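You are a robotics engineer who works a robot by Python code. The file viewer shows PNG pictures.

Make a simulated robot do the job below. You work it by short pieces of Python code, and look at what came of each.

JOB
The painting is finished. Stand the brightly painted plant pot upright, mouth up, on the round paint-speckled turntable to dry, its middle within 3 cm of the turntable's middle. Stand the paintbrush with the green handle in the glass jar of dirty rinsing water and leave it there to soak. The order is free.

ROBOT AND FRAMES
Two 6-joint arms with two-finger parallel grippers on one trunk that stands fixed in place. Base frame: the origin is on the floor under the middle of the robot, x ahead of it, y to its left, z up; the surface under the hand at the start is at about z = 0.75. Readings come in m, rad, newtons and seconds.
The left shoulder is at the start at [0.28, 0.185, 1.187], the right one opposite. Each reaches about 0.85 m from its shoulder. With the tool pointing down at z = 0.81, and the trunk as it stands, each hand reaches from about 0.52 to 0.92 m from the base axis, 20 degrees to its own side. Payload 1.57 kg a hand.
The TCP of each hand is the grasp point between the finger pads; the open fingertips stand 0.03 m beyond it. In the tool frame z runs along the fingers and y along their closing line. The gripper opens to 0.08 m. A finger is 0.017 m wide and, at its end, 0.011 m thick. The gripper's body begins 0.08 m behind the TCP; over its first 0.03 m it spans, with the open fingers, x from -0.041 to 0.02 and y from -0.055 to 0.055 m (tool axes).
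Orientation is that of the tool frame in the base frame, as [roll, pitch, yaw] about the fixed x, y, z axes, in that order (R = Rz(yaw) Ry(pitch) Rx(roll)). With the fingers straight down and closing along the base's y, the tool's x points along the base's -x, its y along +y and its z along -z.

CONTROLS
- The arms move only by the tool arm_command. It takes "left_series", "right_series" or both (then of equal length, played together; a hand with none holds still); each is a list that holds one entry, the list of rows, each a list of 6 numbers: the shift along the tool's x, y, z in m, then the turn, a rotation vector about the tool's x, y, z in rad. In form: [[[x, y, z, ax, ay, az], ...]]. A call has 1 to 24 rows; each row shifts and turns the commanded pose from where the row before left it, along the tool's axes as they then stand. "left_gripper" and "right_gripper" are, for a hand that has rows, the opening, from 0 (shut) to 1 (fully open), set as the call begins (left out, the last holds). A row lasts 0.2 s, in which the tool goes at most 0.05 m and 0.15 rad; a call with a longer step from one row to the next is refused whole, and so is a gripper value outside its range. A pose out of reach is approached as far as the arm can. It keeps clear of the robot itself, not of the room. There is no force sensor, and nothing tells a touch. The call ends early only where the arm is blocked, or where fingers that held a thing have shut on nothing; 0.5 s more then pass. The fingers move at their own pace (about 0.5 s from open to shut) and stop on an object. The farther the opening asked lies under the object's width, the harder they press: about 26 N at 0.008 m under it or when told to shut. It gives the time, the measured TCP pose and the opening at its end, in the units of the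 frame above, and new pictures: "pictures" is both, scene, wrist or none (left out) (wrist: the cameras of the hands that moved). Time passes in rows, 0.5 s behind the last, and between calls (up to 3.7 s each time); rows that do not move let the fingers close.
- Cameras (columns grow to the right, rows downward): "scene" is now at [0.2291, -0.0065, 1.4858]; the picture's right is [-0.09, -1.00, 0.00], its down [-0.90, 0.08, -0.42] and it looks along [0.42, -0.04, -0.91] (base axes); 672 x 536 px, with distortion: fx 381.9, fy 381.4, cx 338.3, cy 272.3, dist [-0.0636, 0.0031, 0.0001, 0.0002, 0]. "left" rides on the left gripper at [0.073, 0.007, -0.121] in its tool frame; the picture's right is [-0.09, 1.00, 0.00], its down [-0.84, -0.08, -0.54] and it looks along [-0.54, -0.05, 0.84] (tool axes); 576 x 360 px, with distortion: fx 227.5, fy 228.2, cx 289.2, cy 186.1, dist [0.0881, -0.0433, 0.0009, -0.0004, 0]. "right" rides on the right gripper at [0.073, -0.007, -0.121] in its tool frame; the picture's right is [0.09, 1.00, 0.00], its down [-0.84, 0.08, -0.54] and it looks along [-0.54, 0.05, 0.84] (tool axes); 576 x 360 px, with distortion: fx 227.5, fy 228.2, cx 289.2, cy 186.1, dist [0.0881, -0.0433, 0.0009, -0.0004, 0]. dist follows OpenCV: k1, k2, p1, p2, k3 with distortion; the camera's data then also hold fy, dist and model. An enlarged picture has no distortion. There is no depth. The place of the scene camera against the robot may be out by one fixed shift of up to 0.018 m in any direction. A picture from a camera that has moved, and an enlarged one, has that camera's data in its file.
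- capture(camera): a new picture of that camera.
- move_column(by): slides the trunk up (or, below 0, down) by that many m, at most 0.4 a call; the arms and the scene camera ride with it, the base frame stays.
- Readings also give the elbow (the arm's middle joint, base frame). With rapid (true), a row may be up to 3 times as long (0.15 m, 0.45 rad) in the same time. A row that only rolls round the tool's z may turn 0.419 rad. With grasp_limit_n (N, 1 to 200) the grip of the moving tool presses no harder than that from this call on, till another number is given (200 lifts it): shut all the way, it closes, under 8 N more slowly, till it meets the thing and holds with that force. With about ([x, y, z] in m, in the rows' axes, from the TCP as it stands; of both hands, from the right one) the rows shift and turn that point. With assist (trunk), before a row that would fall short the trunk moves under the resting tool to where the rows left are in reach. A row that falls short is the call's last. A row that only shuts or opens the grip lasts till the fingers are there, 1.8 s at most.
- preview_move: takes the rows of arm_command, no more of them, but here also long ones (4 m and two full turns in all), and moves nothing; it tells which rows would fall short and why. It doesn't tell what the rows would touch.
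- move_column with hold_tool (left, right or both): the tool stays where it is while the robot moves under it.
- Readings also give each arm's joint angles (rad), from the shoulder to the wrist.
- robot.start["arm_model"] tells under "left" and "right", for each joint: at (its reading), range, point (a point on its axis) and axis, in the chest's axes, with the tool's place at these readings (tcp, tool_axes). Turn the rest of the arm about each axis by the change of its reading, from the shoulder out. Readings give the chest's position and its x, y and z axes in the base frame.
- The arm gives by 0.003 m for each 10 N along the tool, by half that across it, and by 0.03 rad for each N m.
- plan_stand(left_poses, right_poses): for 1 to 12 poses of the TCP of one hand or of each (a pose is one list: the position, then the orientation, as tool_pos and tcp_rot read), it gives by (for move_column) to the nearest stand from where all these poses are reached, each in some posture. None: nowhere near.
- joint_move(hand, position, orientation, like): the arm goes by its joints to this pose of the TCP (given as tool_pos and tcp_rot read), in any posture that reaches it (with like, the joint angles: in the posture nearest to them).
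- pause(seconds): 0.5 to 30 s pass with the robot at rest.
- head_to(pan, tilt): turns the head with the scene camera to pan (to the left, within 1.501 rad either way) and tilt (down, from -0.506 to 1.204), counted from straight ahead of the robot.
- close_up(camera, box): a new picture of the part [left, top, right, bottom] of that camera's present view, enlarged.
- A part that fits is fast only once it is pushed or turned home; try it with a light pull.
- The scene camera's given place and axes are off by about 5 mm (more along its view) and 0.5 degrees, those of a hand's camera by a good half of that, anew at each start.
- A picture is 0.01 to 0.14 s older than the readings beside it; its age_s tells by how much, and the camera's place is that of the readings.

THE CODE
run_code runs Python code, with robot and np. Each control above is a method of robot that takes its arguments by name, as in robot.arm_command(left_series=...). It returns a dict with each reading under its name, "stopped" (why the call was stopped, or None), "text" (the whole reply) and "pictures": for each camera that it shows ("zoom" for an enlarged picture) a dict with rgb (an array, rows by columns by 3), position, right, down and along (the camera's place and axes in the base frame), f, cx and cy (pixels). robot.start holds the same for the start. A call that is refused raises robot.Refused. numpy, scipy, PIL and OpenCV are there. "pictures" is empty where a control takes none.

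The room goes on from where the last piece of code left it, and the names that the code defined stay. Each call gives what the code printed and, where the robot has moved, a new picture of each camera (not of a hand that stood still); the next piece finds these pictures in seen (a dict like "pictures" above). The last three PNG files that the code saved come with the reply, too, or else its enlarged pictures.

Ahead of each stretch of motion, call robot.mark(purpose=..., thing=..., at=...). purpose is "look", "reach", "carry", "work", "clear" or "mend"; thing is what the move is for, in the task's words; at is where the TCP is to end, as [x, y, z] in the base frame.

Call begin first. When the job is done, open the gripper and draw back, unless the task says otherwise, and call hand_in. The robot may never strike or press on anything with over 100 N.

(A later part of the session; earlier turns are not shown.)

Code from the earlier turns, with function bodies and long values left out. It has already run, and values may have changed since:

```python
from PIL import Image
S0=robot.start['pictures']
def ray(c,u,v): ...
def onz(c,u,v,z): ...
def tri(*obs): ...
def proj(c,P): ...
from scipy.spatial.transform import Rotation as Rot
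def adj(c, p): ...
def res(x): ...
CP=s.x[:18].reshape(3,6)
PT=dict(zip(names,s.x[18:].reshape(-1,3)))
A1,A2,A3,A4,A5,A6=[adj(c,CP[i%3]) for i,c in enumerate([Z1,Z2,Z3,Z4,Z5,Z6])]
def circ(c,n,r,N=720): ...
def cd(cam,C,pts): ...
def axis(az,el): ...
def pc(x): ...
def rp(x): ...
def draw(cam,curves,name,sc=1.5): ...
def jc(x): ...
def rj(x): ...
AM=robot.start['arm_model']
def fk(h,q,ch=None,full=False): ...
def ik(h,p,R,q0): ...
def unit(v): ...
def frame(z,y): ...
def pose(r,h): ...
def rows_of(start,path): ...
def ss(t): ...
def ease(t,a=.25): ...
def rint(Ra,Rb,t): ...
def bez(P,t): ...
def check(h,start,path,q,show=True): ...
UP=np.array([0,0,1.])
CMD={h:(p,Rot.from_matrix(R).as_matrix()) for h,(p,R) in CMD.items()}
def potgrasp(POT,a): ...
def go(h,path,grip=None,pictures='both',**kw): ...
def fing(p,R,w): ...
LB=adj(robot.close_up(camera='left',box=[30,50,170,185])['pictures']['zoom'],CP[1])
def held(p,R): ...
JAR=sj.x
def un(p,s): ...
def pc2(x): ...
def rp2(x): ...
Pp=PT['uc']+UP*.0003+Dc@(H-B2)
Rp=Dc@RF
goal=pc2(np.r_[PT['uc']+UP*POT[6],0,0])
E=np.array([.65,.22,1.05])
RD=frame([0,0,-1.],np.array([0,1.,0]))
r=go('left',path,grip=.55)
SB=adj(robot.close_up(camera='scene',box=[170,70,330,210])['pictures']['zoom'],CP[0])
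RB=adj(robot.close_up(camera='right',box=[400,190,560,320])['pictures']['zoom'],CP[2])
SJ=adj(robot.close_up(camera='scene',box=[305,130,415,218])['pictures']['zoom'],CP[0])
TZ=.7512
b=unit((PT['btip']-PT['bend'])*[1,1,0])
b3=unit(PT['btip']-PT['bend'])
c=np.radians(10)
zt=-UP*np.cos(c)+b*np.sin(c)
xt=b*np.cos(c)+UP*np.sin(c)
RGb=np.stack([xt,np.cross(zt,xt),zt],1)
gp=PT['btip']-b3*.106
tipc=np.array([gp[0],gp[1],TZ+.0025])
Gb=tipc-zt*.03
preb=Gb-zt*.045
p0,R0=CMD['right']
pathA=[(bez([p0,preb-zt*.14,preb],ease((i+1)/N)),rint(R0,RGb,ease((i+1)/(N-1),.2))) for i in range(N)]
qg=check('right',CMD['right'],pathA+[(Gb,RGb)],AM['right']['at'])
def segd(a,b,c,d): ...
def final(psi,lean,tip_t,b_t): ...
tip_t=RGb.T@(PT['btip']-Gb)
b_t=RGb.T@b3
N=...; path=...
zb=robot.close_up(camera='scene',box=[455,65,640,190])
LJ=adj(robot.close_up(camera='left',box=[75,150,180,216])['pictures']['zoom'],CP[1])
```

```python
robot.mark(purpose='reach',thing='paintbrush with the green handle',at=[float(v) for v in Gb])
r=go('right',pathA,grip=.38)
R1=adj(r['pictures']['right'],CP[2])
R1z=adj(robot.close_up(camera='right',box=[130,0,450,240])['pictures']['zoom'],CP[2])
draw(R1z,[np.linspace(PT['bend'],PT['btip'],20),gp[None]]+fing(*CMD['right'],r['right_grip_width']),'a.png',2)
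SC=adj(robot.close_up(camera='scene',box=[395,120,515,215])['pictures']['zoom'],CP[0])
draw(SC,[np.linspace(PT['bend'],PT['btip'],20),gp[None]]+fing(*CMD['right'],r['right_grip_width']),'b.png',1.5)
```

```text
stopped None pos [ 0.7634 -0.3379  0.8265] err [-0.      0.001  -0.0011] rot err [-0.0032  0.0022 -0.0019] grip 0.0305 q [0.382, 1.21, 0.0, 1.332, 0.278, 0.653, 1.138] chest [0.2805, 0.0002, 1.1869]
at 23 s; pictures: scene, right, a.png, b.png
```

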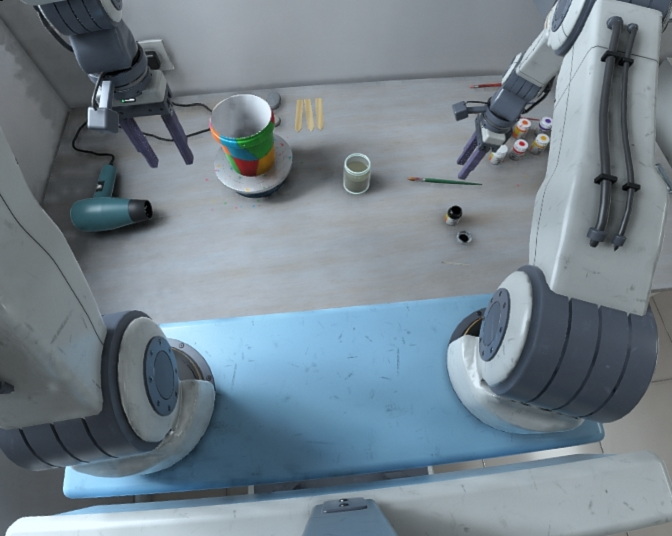

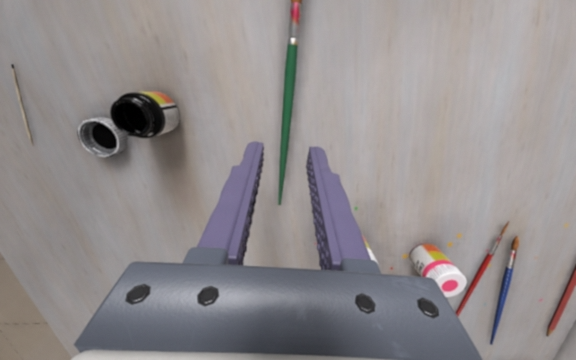

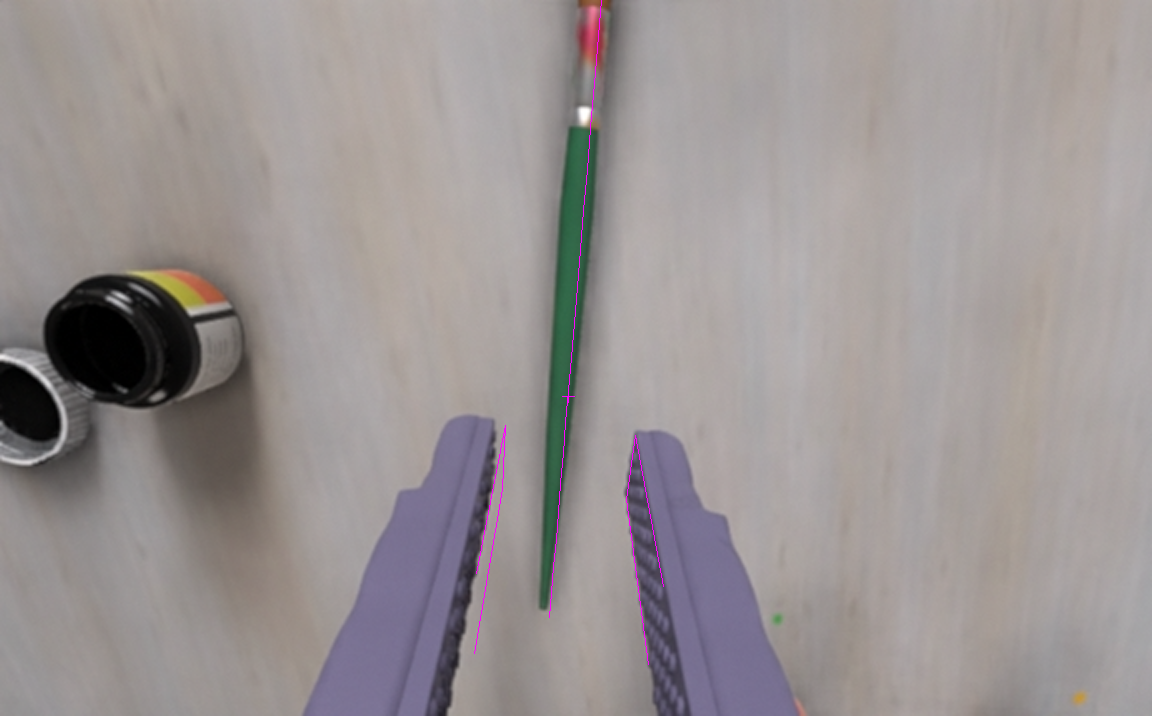

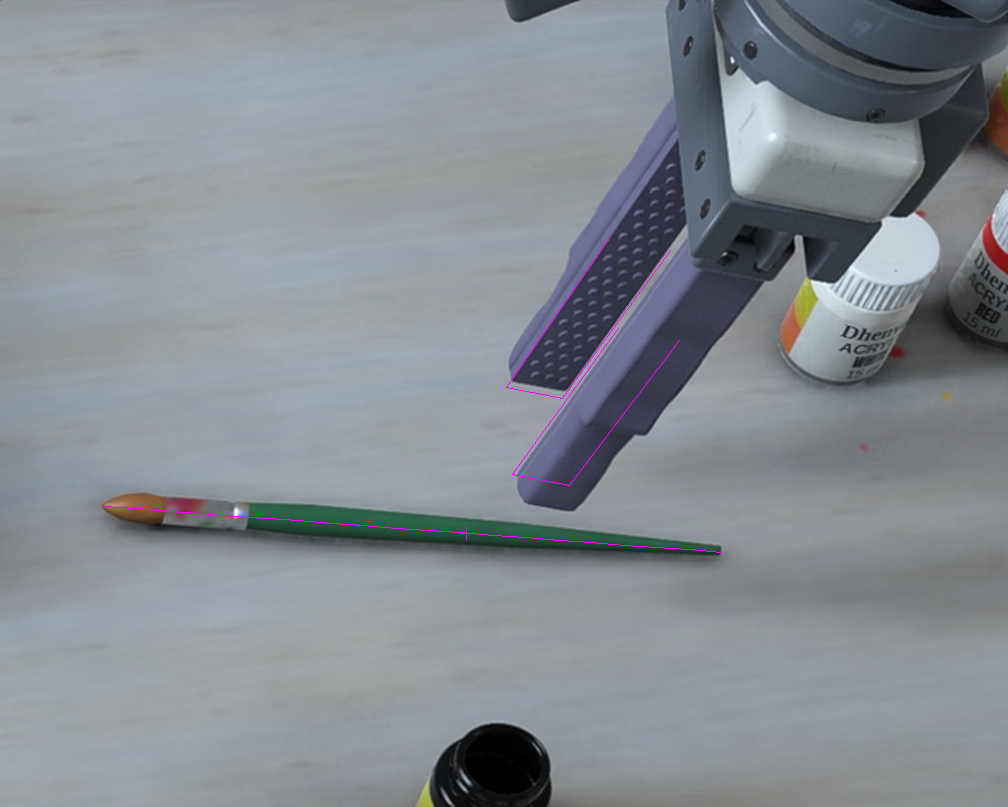

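```python
print(tri((R1z,*un((777,619),2)),(LB,*un((191,206),2)),(A1,538,77)),tri((R1z,*un((777,619),2)),(A3,61,313)))
print(tri((R1z,*un((543,608),2)),(A3,77,244)))
Gb2=Gb-RGb[:,1]*.0008-UP*.0003
path=[(preb+(Gb2-preb)*t,RGb) for t in(.15,.45,.72,.91,1)]
r=go('right',path)
R2z=adj(robot.close_up(camera='right',box=[210,90,370,210])['pictures']['zoom'],CP[2])
SC=adj(robot.close_up(camera='scene',box=[395,120,507,210])['pictures']['zoom'],CP[0])
```

```text
(array([ 0.8304, -0.4094,  0.7526]), [0.0014241697164264773, 0.00023733798009399883, 0.0016158763968984887]) (array([ 0.8322, -0.4115,  0.7478]), [0.001102634617408861, 0.0011026346174089333])
(array([ 0.7519, -0.398 ,  0.7519]), [0.0016737544219646038, 0.0016737544219647294])
stopped None pos [ 0.7635 -0.3313  0.7815] err [-0.0004 -0.0002 -0.0014] rot err [-0.0032  0.0021  0.0001] grip 0.0305 q [0.368, 1.323, 0.0, 1.264, 0.295, 0.611, 1.129] chest [0.2805, 0.0002, 1.1869]
at 25 s; pictures: scene, right, 041_zoom.png, 042_zoom.png
```

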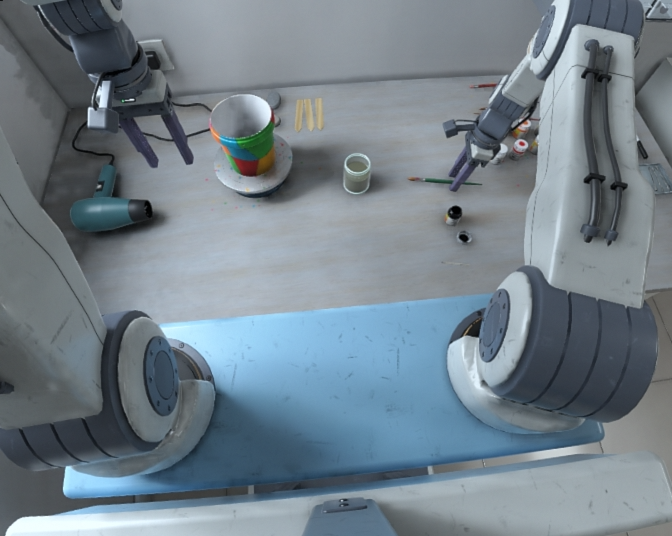

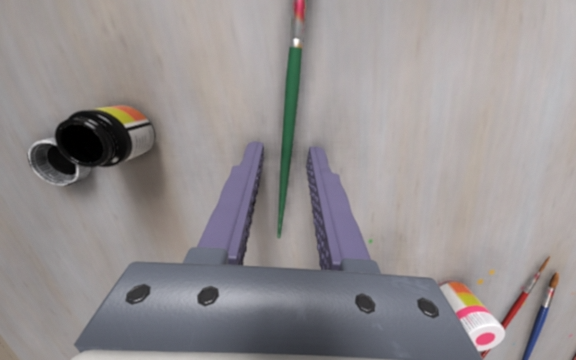

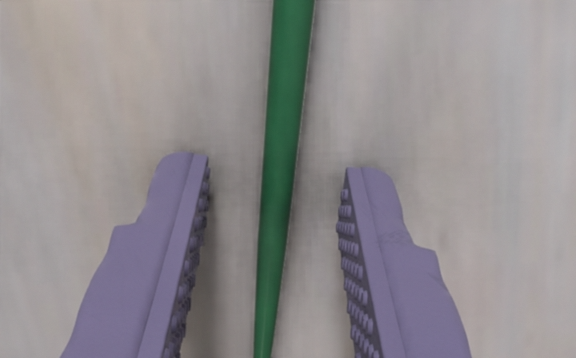

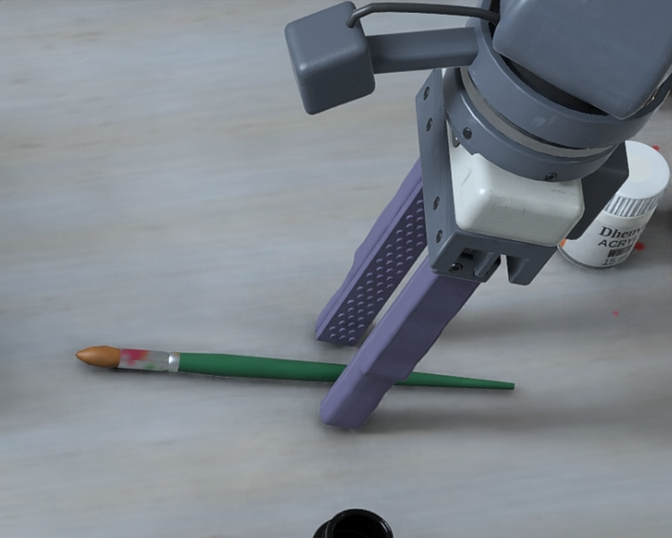

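```python
yb=RGb[:,1];print(yb)
def onplane(c,u,v,p0,n):
    p,d=ray(c,u,v);return p+d*((p0-p)@n)/(d@n)
for uv in[(318,341),(354,346.5)]:
    print(onplane(SC,*uv,gp+yb*.01525,yb),onplane(SC,*uv,gp+yb*.0163,yb))
print(onplane(SC,320,371,gp,yb))
print(tri((SC,318,341),(R2z,347,168)),tri((SC,514,386),(adj(seen['right'],CP[2]),279,238)))
Image.fromarray(SC['rgb'][300:450,270:430]).resize((960,900),Image.BICUBIC).save('a.png')
```

```text
[ 0.9853 -0.1708  0.    ]
[ 0.7817 -0.3227  0.756 ] [ 0.7827 -0.3233  0.7548]
[ 0.7791 -0.3379  0.7539] [ 0.78   -0.3385  0.7527]
[ 0.7666 -0.3203  0.7559]
(array([ 0.7803, -0.3197,  0.7581]), [0.002049175079006707, 0.002049175079006799]) (array([ 0.7515, -0.3967,  0.7545]), [0.0017063281662533338, 0.001706328166253269])
at 25 s; pictures: a.png
```

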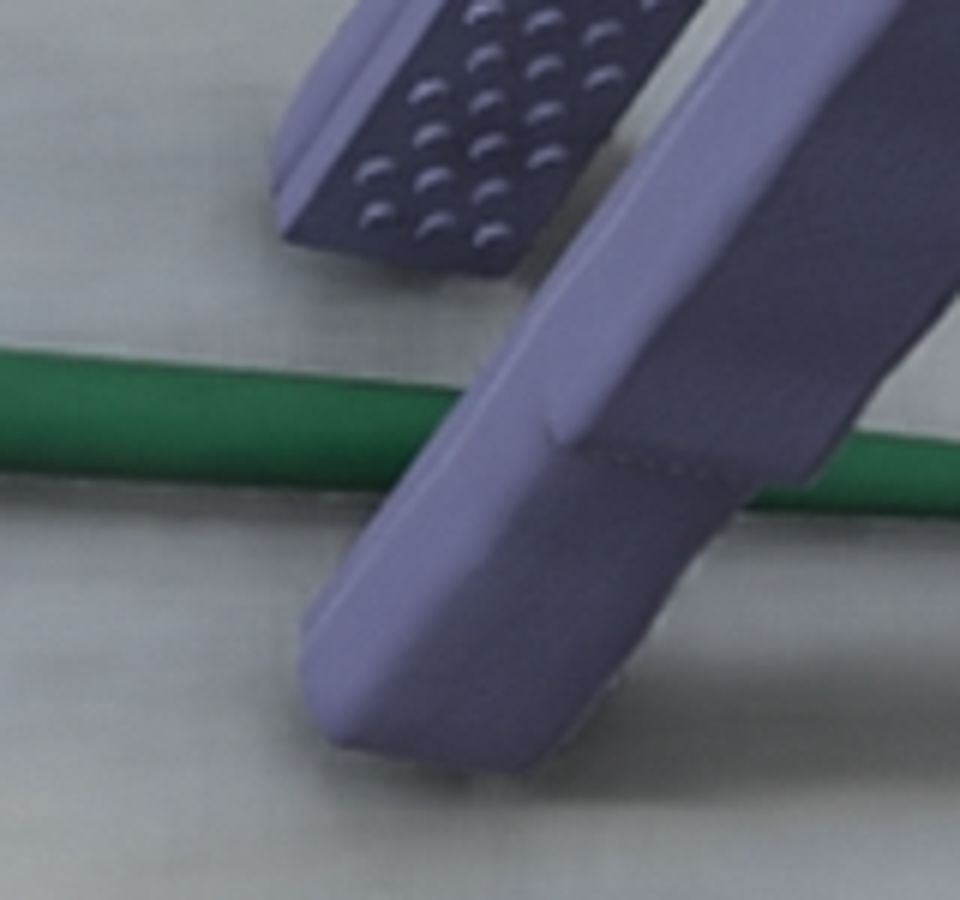

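```python
Gb3=Gb2-UP*.0008
r=go('right',[(Gb3,RGb)]*6,grip=0,grasp_limit_n=15)
R3z=adj(robot.close_up(camera='right',box=[210,90,370,210])['pictures']['zoom'],CP[2])
SD=adj(robot.close_up(camera='scene',box=[395,120,507,210])['pictures']['zoom'],CP[0])
```

```text
stopped None pos [ 0.7638 -0.3314  0.781 ] err [-0.0001 -0.0003 -0.0011] rot err [-0.0032  0.0021  0.0001] grip 0.0068 q [0.368, 1.325, 0.0, 1.26, 0.297, 0.613, 1.127] chest [0.2805, 0.0002, 1.1869]
at 27 s; pictures: scene, right, 045_zoom.png, 046_zoom.png
```

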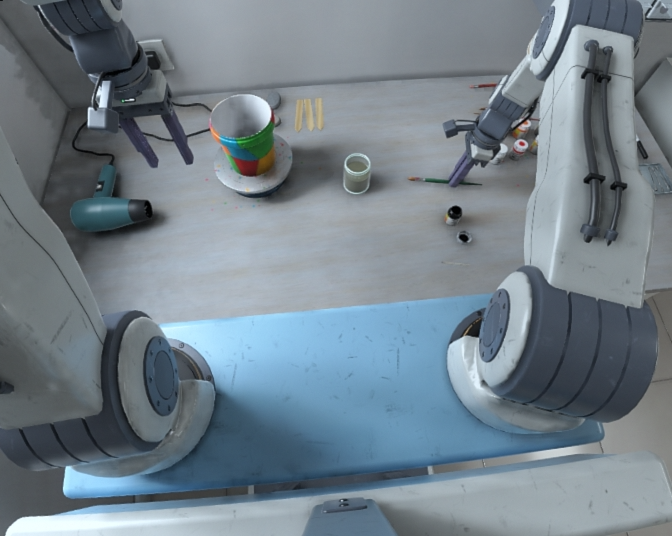

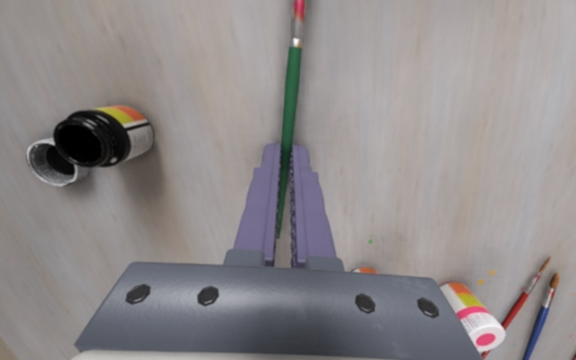

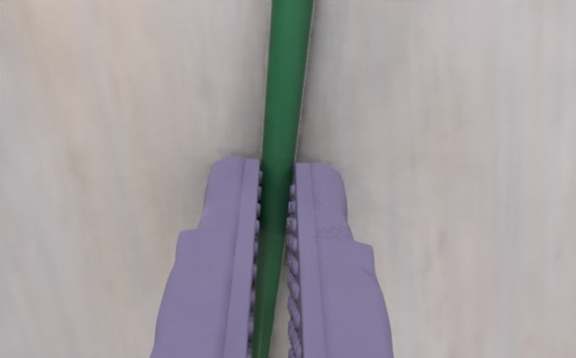

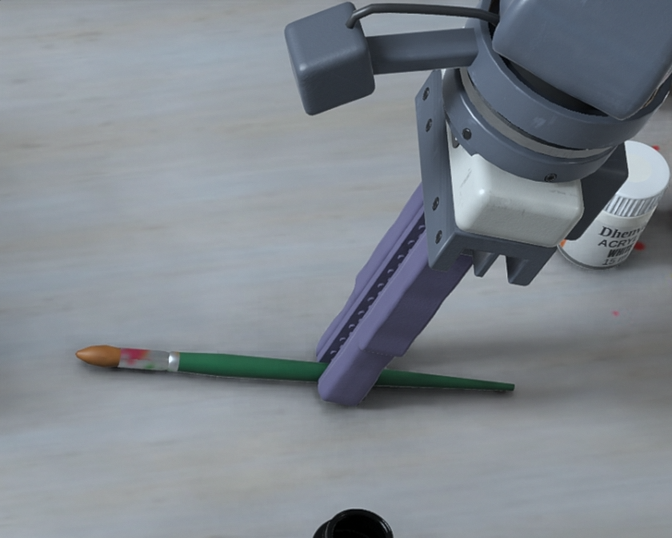

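```python
tip_t=RGb.T@(PT['btip']-Gb3);b_t=RGb.T@b3
psi=np.radians(-52);hh=np.array([np.cos(psi),np.sin(psi),0])
P,RJ,bd,tip=final(psi,np.radians(26),tip_t,b_t)
Hh=np.array([JAR[0],JAR[1],.85])+hh*.008-RJ@tip_t;N=20
path=[(bez([Gb3,Gb3+UP*.2,Hh+UP*.03+[0,-.04,0],Hh],ease((i+1)/N)),rint(RGb,RJ,ease((i-1)/(N-3),.2))) for i in range(N)]
check('right',CMD['right'],path,r['right_joint angles'],show=False)
T=np.array([p+R@tip_t for p,R in path]);dd=np.linalg.norm(T[:,:2]-JAR[:2],axis=1);print(np.c_[T,dd])
assert all((dd>.06)|(T[:,2]>.845)) and T[:,2].min()>.756
robot.mark(purpose='carry',thing='paintbrush with the green handle',at=[float(v) for v in P])
r=go('right',path)
def brushline(p,R):return np.linspace(p+R@tip_t,p+R@(tip_t-b_t*.18),20)
R4=adj(r['pictures']['right'],CP[2]);draw(R4,list(jc(JAR))+[brushline(*CMD['right'])],'a.png',2)
SE=adj(robot.close_up(camera='scene',box=[290,50,440,205])['pictures']['zoom'],CP[0]);draw(SE,list(jc(JAR))+[brushline(*CMD['right'])],'b.png',1.5)
LE=adj(robot.close_up(camera='left',box=[0,150,200,310])['pictures']['zoom'],CP[1]);draw(LE,list(jc(JAR))+[brushline(*CMD['right'])],'c.png',2)
```

```text
max step 0.02831142077627892 0.10170126167151462
[[ 0.7837 -0.2217  0.7606  0.123 ]
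 [ 0.7838 -0.2213  0.7722  0.1227]
 [ 0.7833 -0.2201  0.7893  0.1214]
 [ 0.7818 -0.2171  0.8092  0.1185]
 [ 0.7796 -0.2114  0.8299  0.1128]
 [ 0.7772 -0.2032  0.8475  0.1047]
 [ 0.7756 -0.1934  0.8609  0.095 ]
 [ 0.7748 -0.1824  0.8707  0.0842]
 [ 0.7748 -0.1708  0.8773  0.0726]
 [ 0.7753 -0.1589  0.881   0.0607]
 [ 0.7764 -0.1472  0.8821  0.049 ]
 [ 0.7779 -0.1362  0.8809  0.0378]
 [ 0.7797 -0.1263  0.8779  0.0278]
 [ 0.7816 -0.1179  0.8734  0.0193]
 [ 0.7837 -0.1115  0.8676  0.0129]
 [ 0.7855 -0.1086  0.8613  0.0102]
 [ 0.7868 -0.1076  0.8562  0.0097]
 [ 0.7876 -0.107   0.8526  0.0095]
 [ 0.7879 -0.1058  0.8506  0.0087]
 [ 0.7879 -0.105   0.85    0.008 ]]
stopped None pos [ 0.8026 -0.124   0.9611] err [ 0.0009  0.     -0.0005] rot err [-0.0005  0.0037 -0.0016] grip 0.0068 q [-0.468, 0.998, 0.0, 1.677, -1.426, 0.949, 2.566] chest [0.2805, 0.0003, 1.1869]
at 31 s; pictures: scene, right, a.png, b.png, c.png
```

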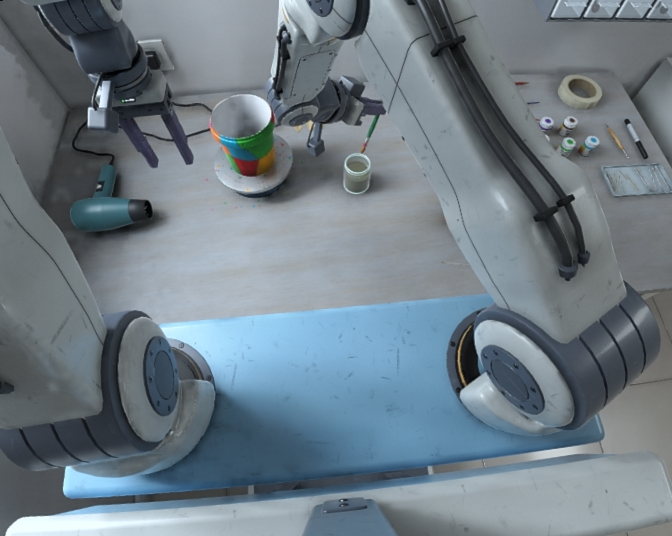

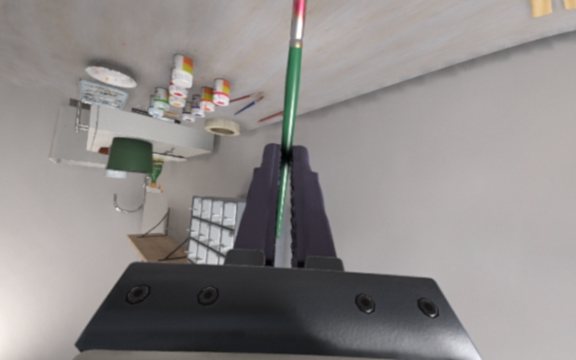

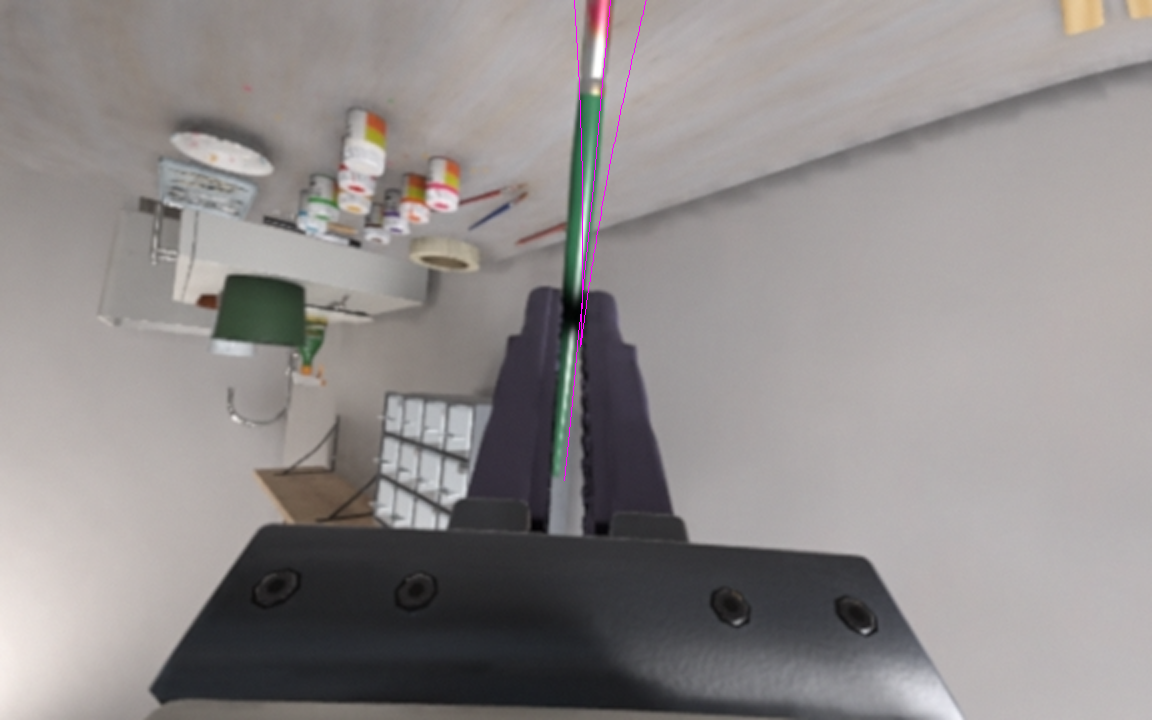

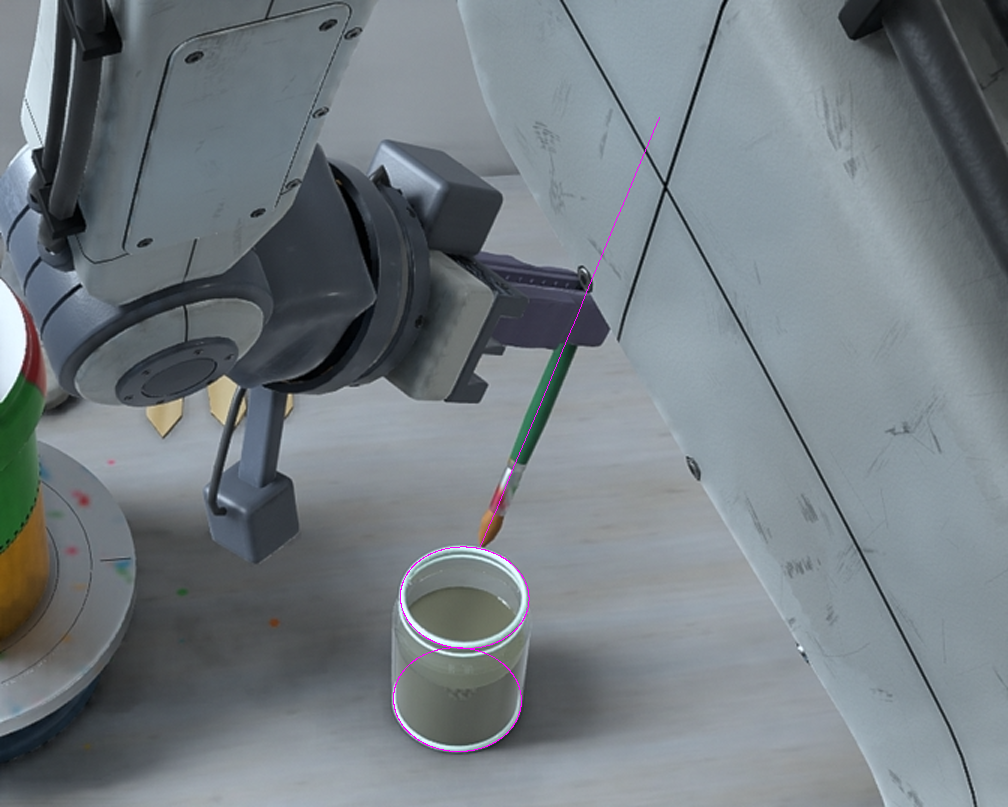

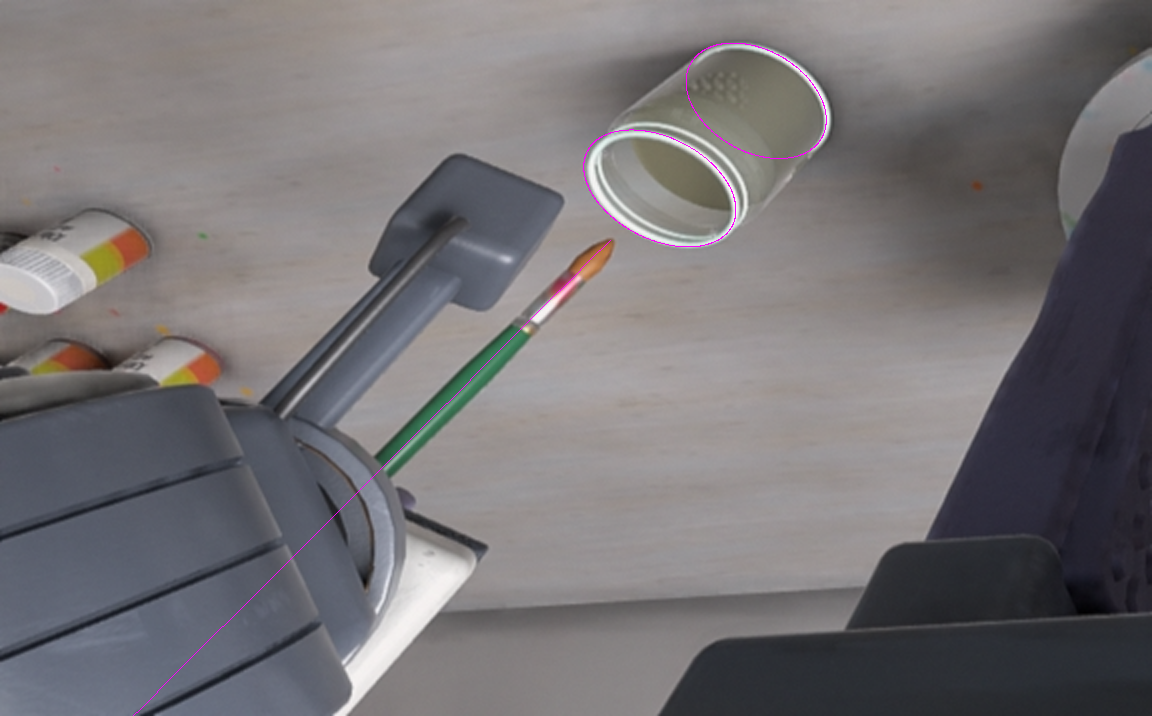

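```python
print(tri((SE,*un((483,547),1.5)),(LE,*un((613,239),2))),Hh+RJ@tip_t)
N=10
path=[(Hh+(P-Hh)*ease((i+1)/N,.35),RJ) for i in range(N)]
pv=robot.preview_move(right_series=[rows_of(CMD['right'],path)]);print(pv['text'])
r=go('right',path)
R5=adj(r['pictures']['right'],CP[2]);draw(R5,[jc(JAR)[0]],'a.png',2)
SF=adj(robot.close_up(camera='scene',box=[305,105,425,205])['pictures']['zoom'],CP[0]);draw(SF,list(jc(JAR))+[brushline(*CMD['right'])],'b.png',1.5)
```

```text
(array([ 0.7897, -0.1065,  0.8472]), [5.556883744390355e-05, 5.556883744377958e-05]) [ 0.7879 -0.105   0.85  ]
every row is in reach
stopped None pos [ 0.7856 -0.1043  0.8694] err [-0.0007  0.     -0.0012] rot err [-0.0013  0.0031 -0.0026] grip 0.0068 q [-0.522, 1.236, 0.0, 1.562, -1.463, 0.956, 2.716] chest [0.2805, 0.0002, 1.1869]
at 34 s; pictures: scene, right, a.png, b.png
```

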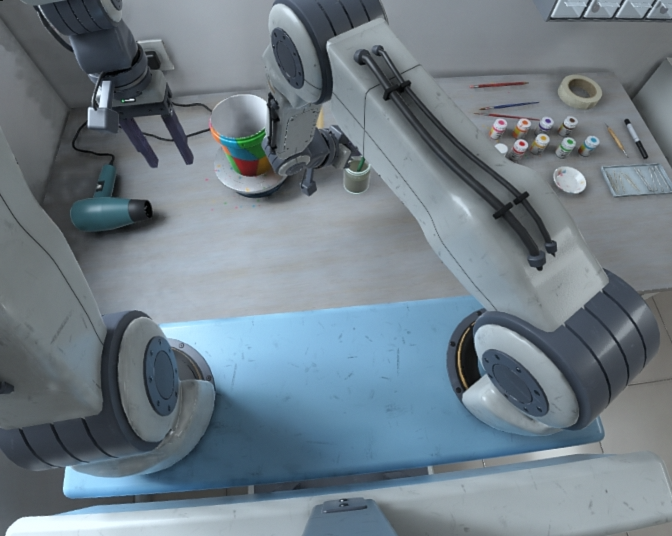

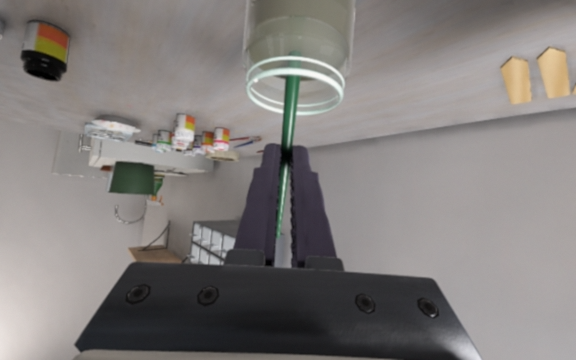

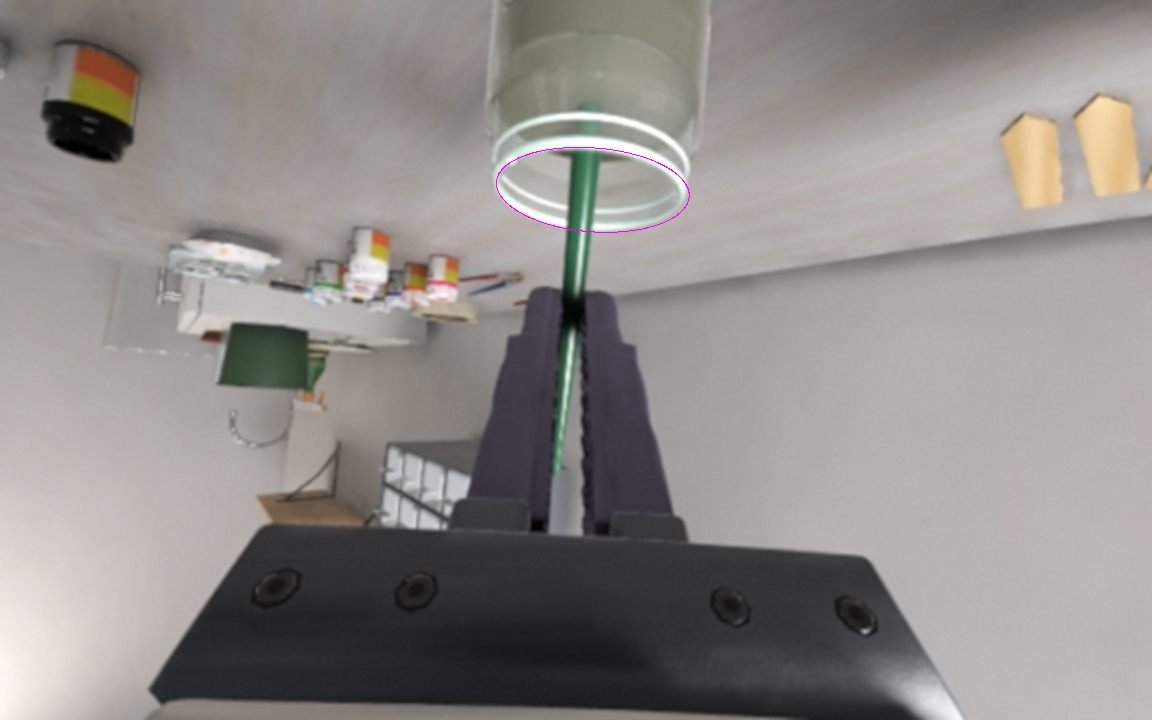

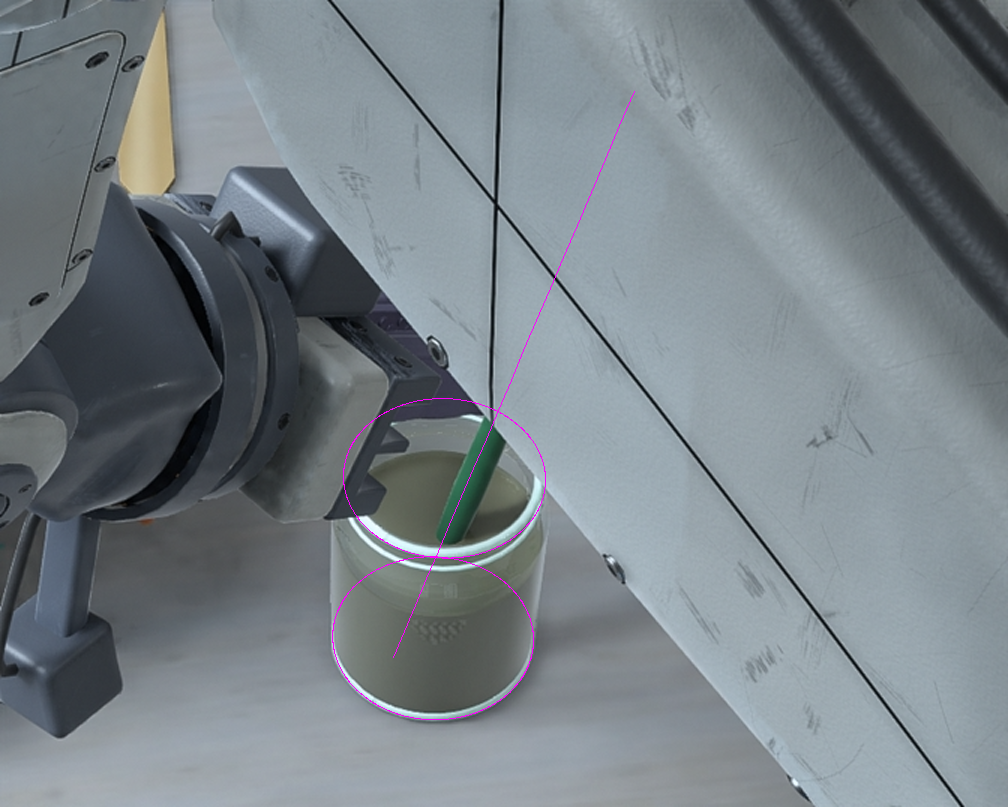

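```python
E2=np.array([.65,-.23,1.02])
robot.mark(purpose='clear',thing='paintbrush with the green handle',at=[float(v) for v in E2])
r=go('right',[(P,RJ)],grip=.5)
N=16
RE=Rot.from_euler('z',-25,degrees=True).as_matrix()@RD
pathR=[(bez([P,P-RJ[:,2]*.06,P+[-.09,0,.12],E2],ease((i+1)/N)),rint(RJ,RE,ease((i-1)/(N-2),.25))) for i in range(N)]
q=r['right_joint angles'];check('right',CMD['right'],pathR,q,show=False)
for p,R in pathR:
    q,e=ik('right',p,R,q);print(np.round(q,2),'wrist',np.round(fk('right',q,full=True)[2][5],3),'tip',np.round(p+R[:,2]*.03,3))
```

```text
stopped None pos [ 0.7857 -0.1042  0.8691] err [-0.0006  0.0001 -0.0015] rot err [-0.0013  0.0031 -0.0026] grip 0.0396 q [-0.522, 1.237, 0.0, 1.56, -1.463, 0.956, 2.716] chest [0.2805, 0.0002, 1.1869]
max step 0.028393284550584784 0.10131522389681209
[-0.53  1.23  0.    1.57 -1.47  0.96  2.72] wrist [0.672 0.042 1.   ] tip [ 0.801 -0.123  0.855]
[-0.54  1.22  0.    1.58 -1.46  0.96  2.73] wrist [0.669 0.046 1.004] tip [ 0.798 -0.119  0.858]
[-0.55  1.19  0.    1.61 -1.45  0.95  2.72] wrist [0.664 0.048 1.012] tip [ 0.792 -0.115  0.864]
[-0.55  1.14  0.    1.67 -1.43  0.91  2.7 ] wrist [0.657 0.047 1.029] tip [ 0.784 -0.11   0.873]
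[-0.54  1.06  0.    1.75 -1.42  0.85  2.66] wrist [0.651 0.039 1.053] tip [ 0.773 -0.107  0.884]
[-0.52  0.97  0.    1.83 -1.4   0.75  2.59] wrist [0.646 0.025 1.081] tip [ 0.761 -0.107  0.896]
[-0.48  0.88  0.    1.91 -1.37  0.66  2.48] wrist [0.642 0.006 1.109] tip [ 0.749 -0.111  0.909]
[-0.44  0.78  0.    1.99 -1.31  0.56  2.34] wrist [ 0.639 -0.017  1.136] tip [ 0.736 -0.117  0.922]
[-0.38  0.7   0.    2.05 -1.19  0.48  2.14] wrist [ 0.637 -0.044  1.161] tip [ 0.722 -0.127  0.935]
[-0.3   0.62  0.    2.09 -1.    0.41  1.84] wrist [ 0.637 -0.074  1.184] tip [ 0.708 -0.141  0.948]
[-0.21  0.55  0.    2.12 -0.72  0.38  1.44] wrist [ 0.637 -0.107  1.204] tip [ 0.693 -0.158  0.96 ]
[-0.11  0.5   0.    2.13 -0.41  0.4   1.01] wrist [ 0.639 -0.144  1.221] tip [ 0.679 -0.178  0.972]
[-0.01  0.47  0.    2.12 -0.17  0.46  0.66] wrist [ 0.643 -0.18   1.234] tip [ 0.666 -0.199  0.981]
[ 0.06  0.46  0.    2.1  -0.06  0.54  0.45] wrist [ 0.647 -0.207  1.241] tip [ 0.657 -0.216  0.986]
[ 0.11  0.46  0.    2.09 -0.01  0.58  0.35] wrist [ 0.649 -0.224  1.244] tip [ 0.652 -0.226  0.989]
[0.12 0.46 0.   2.08 0.   0.6  0.31] wrist [ 0.65  -0.23   1.245] tip [ 0.65 -0.23  0.99]
at 34 s; pictures: scene, right
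```

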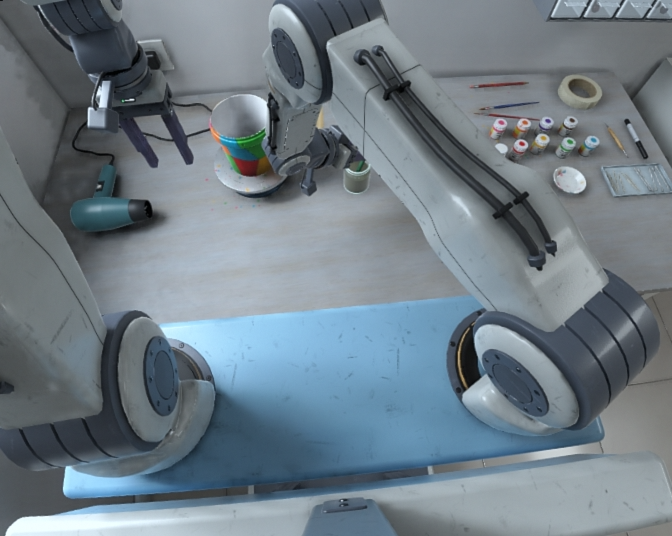

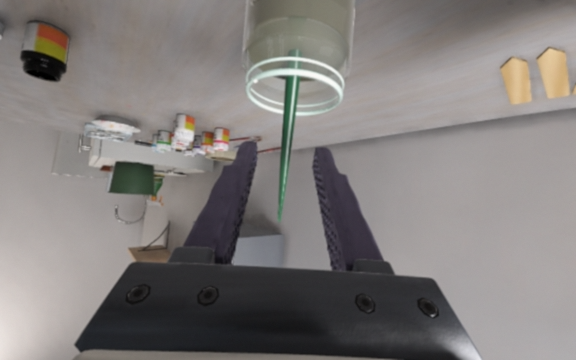

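```python
r=go('right',pathR)
SG=adj(robot.close_up(camera='scene',box=[195,75,415,220])['pictures']['zoom'],CP[0]);draw(SG,[goal[0],jc(JAR)[0]],'a.png',1.5)
LG=robot.close_up(camera='left',box=[30,140,200,270])['pictures']['zoom'];Image.fromarray(LG['rgb']).save('b.png')
Image.fromarray(np.vstack([S0['scene']['rgb'][50:290],r['pictures']['scene']['rgb'][50:290]])).resize((1344,960),Image.BICUBIC).save('c.png')
```

```text
stopped None pos [ 0.6493 -0.2302  1.0193] err [-0.0007 -0.0002 -0.0007] rot err [-0.0023 -0.0011 -0.0023] grip 0.0396 q [0.117, 0.461, 0.0, 2.082, -0.005, 0.597, 0.326] chest [0.2805, 0.0002, 1.1869]
at 38 s; pictures: scene, right, a.png, b.png, c.png
```

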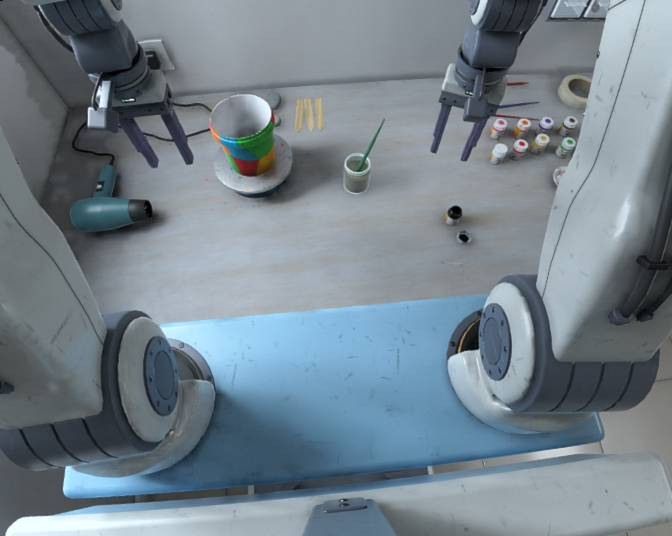

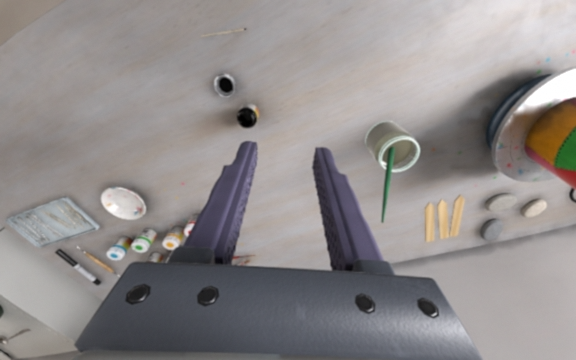

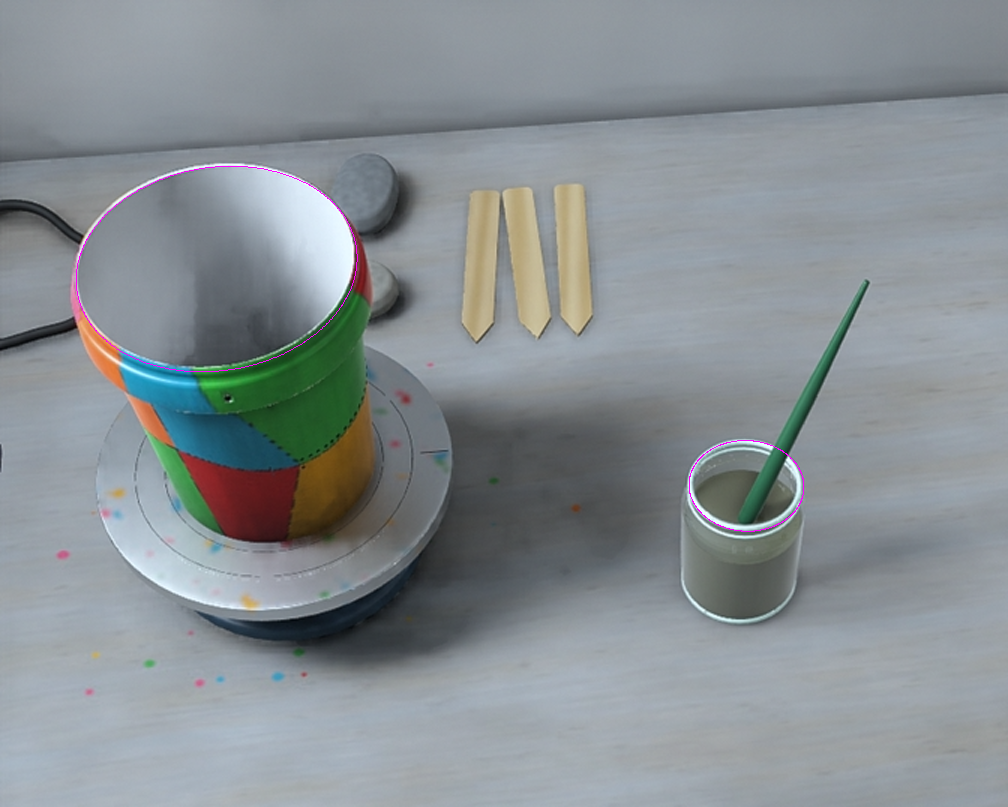

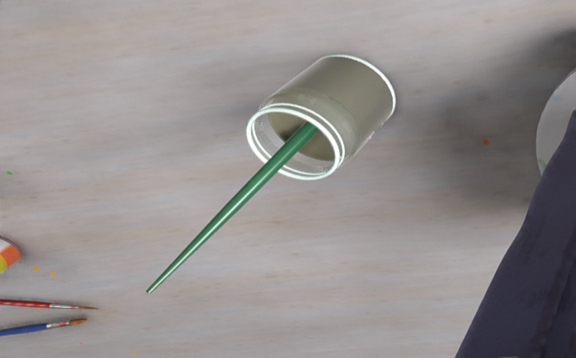

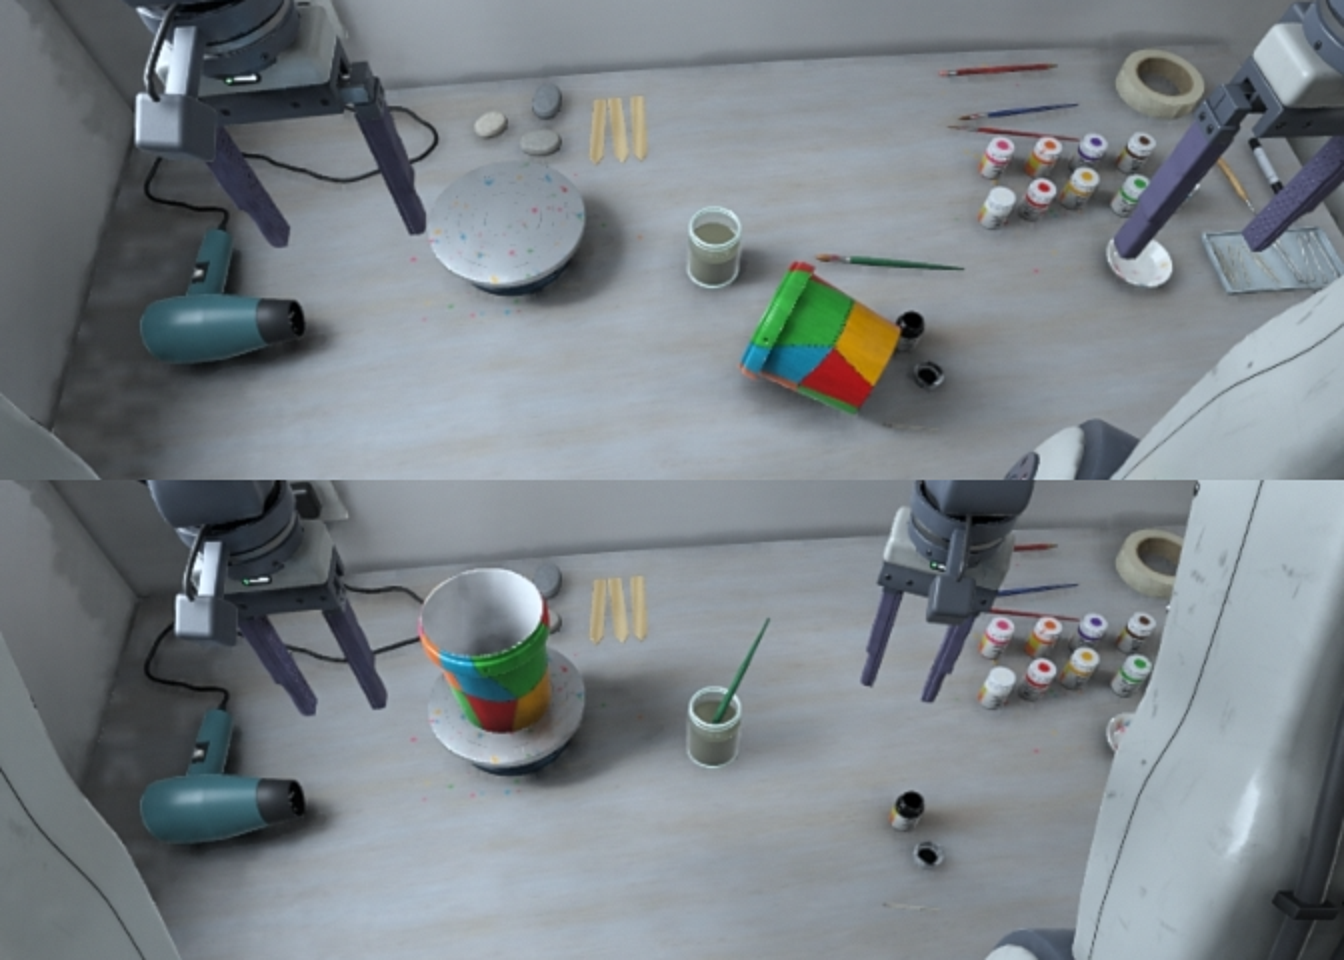

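Request:
hand_in()

```text
Handed in.
```

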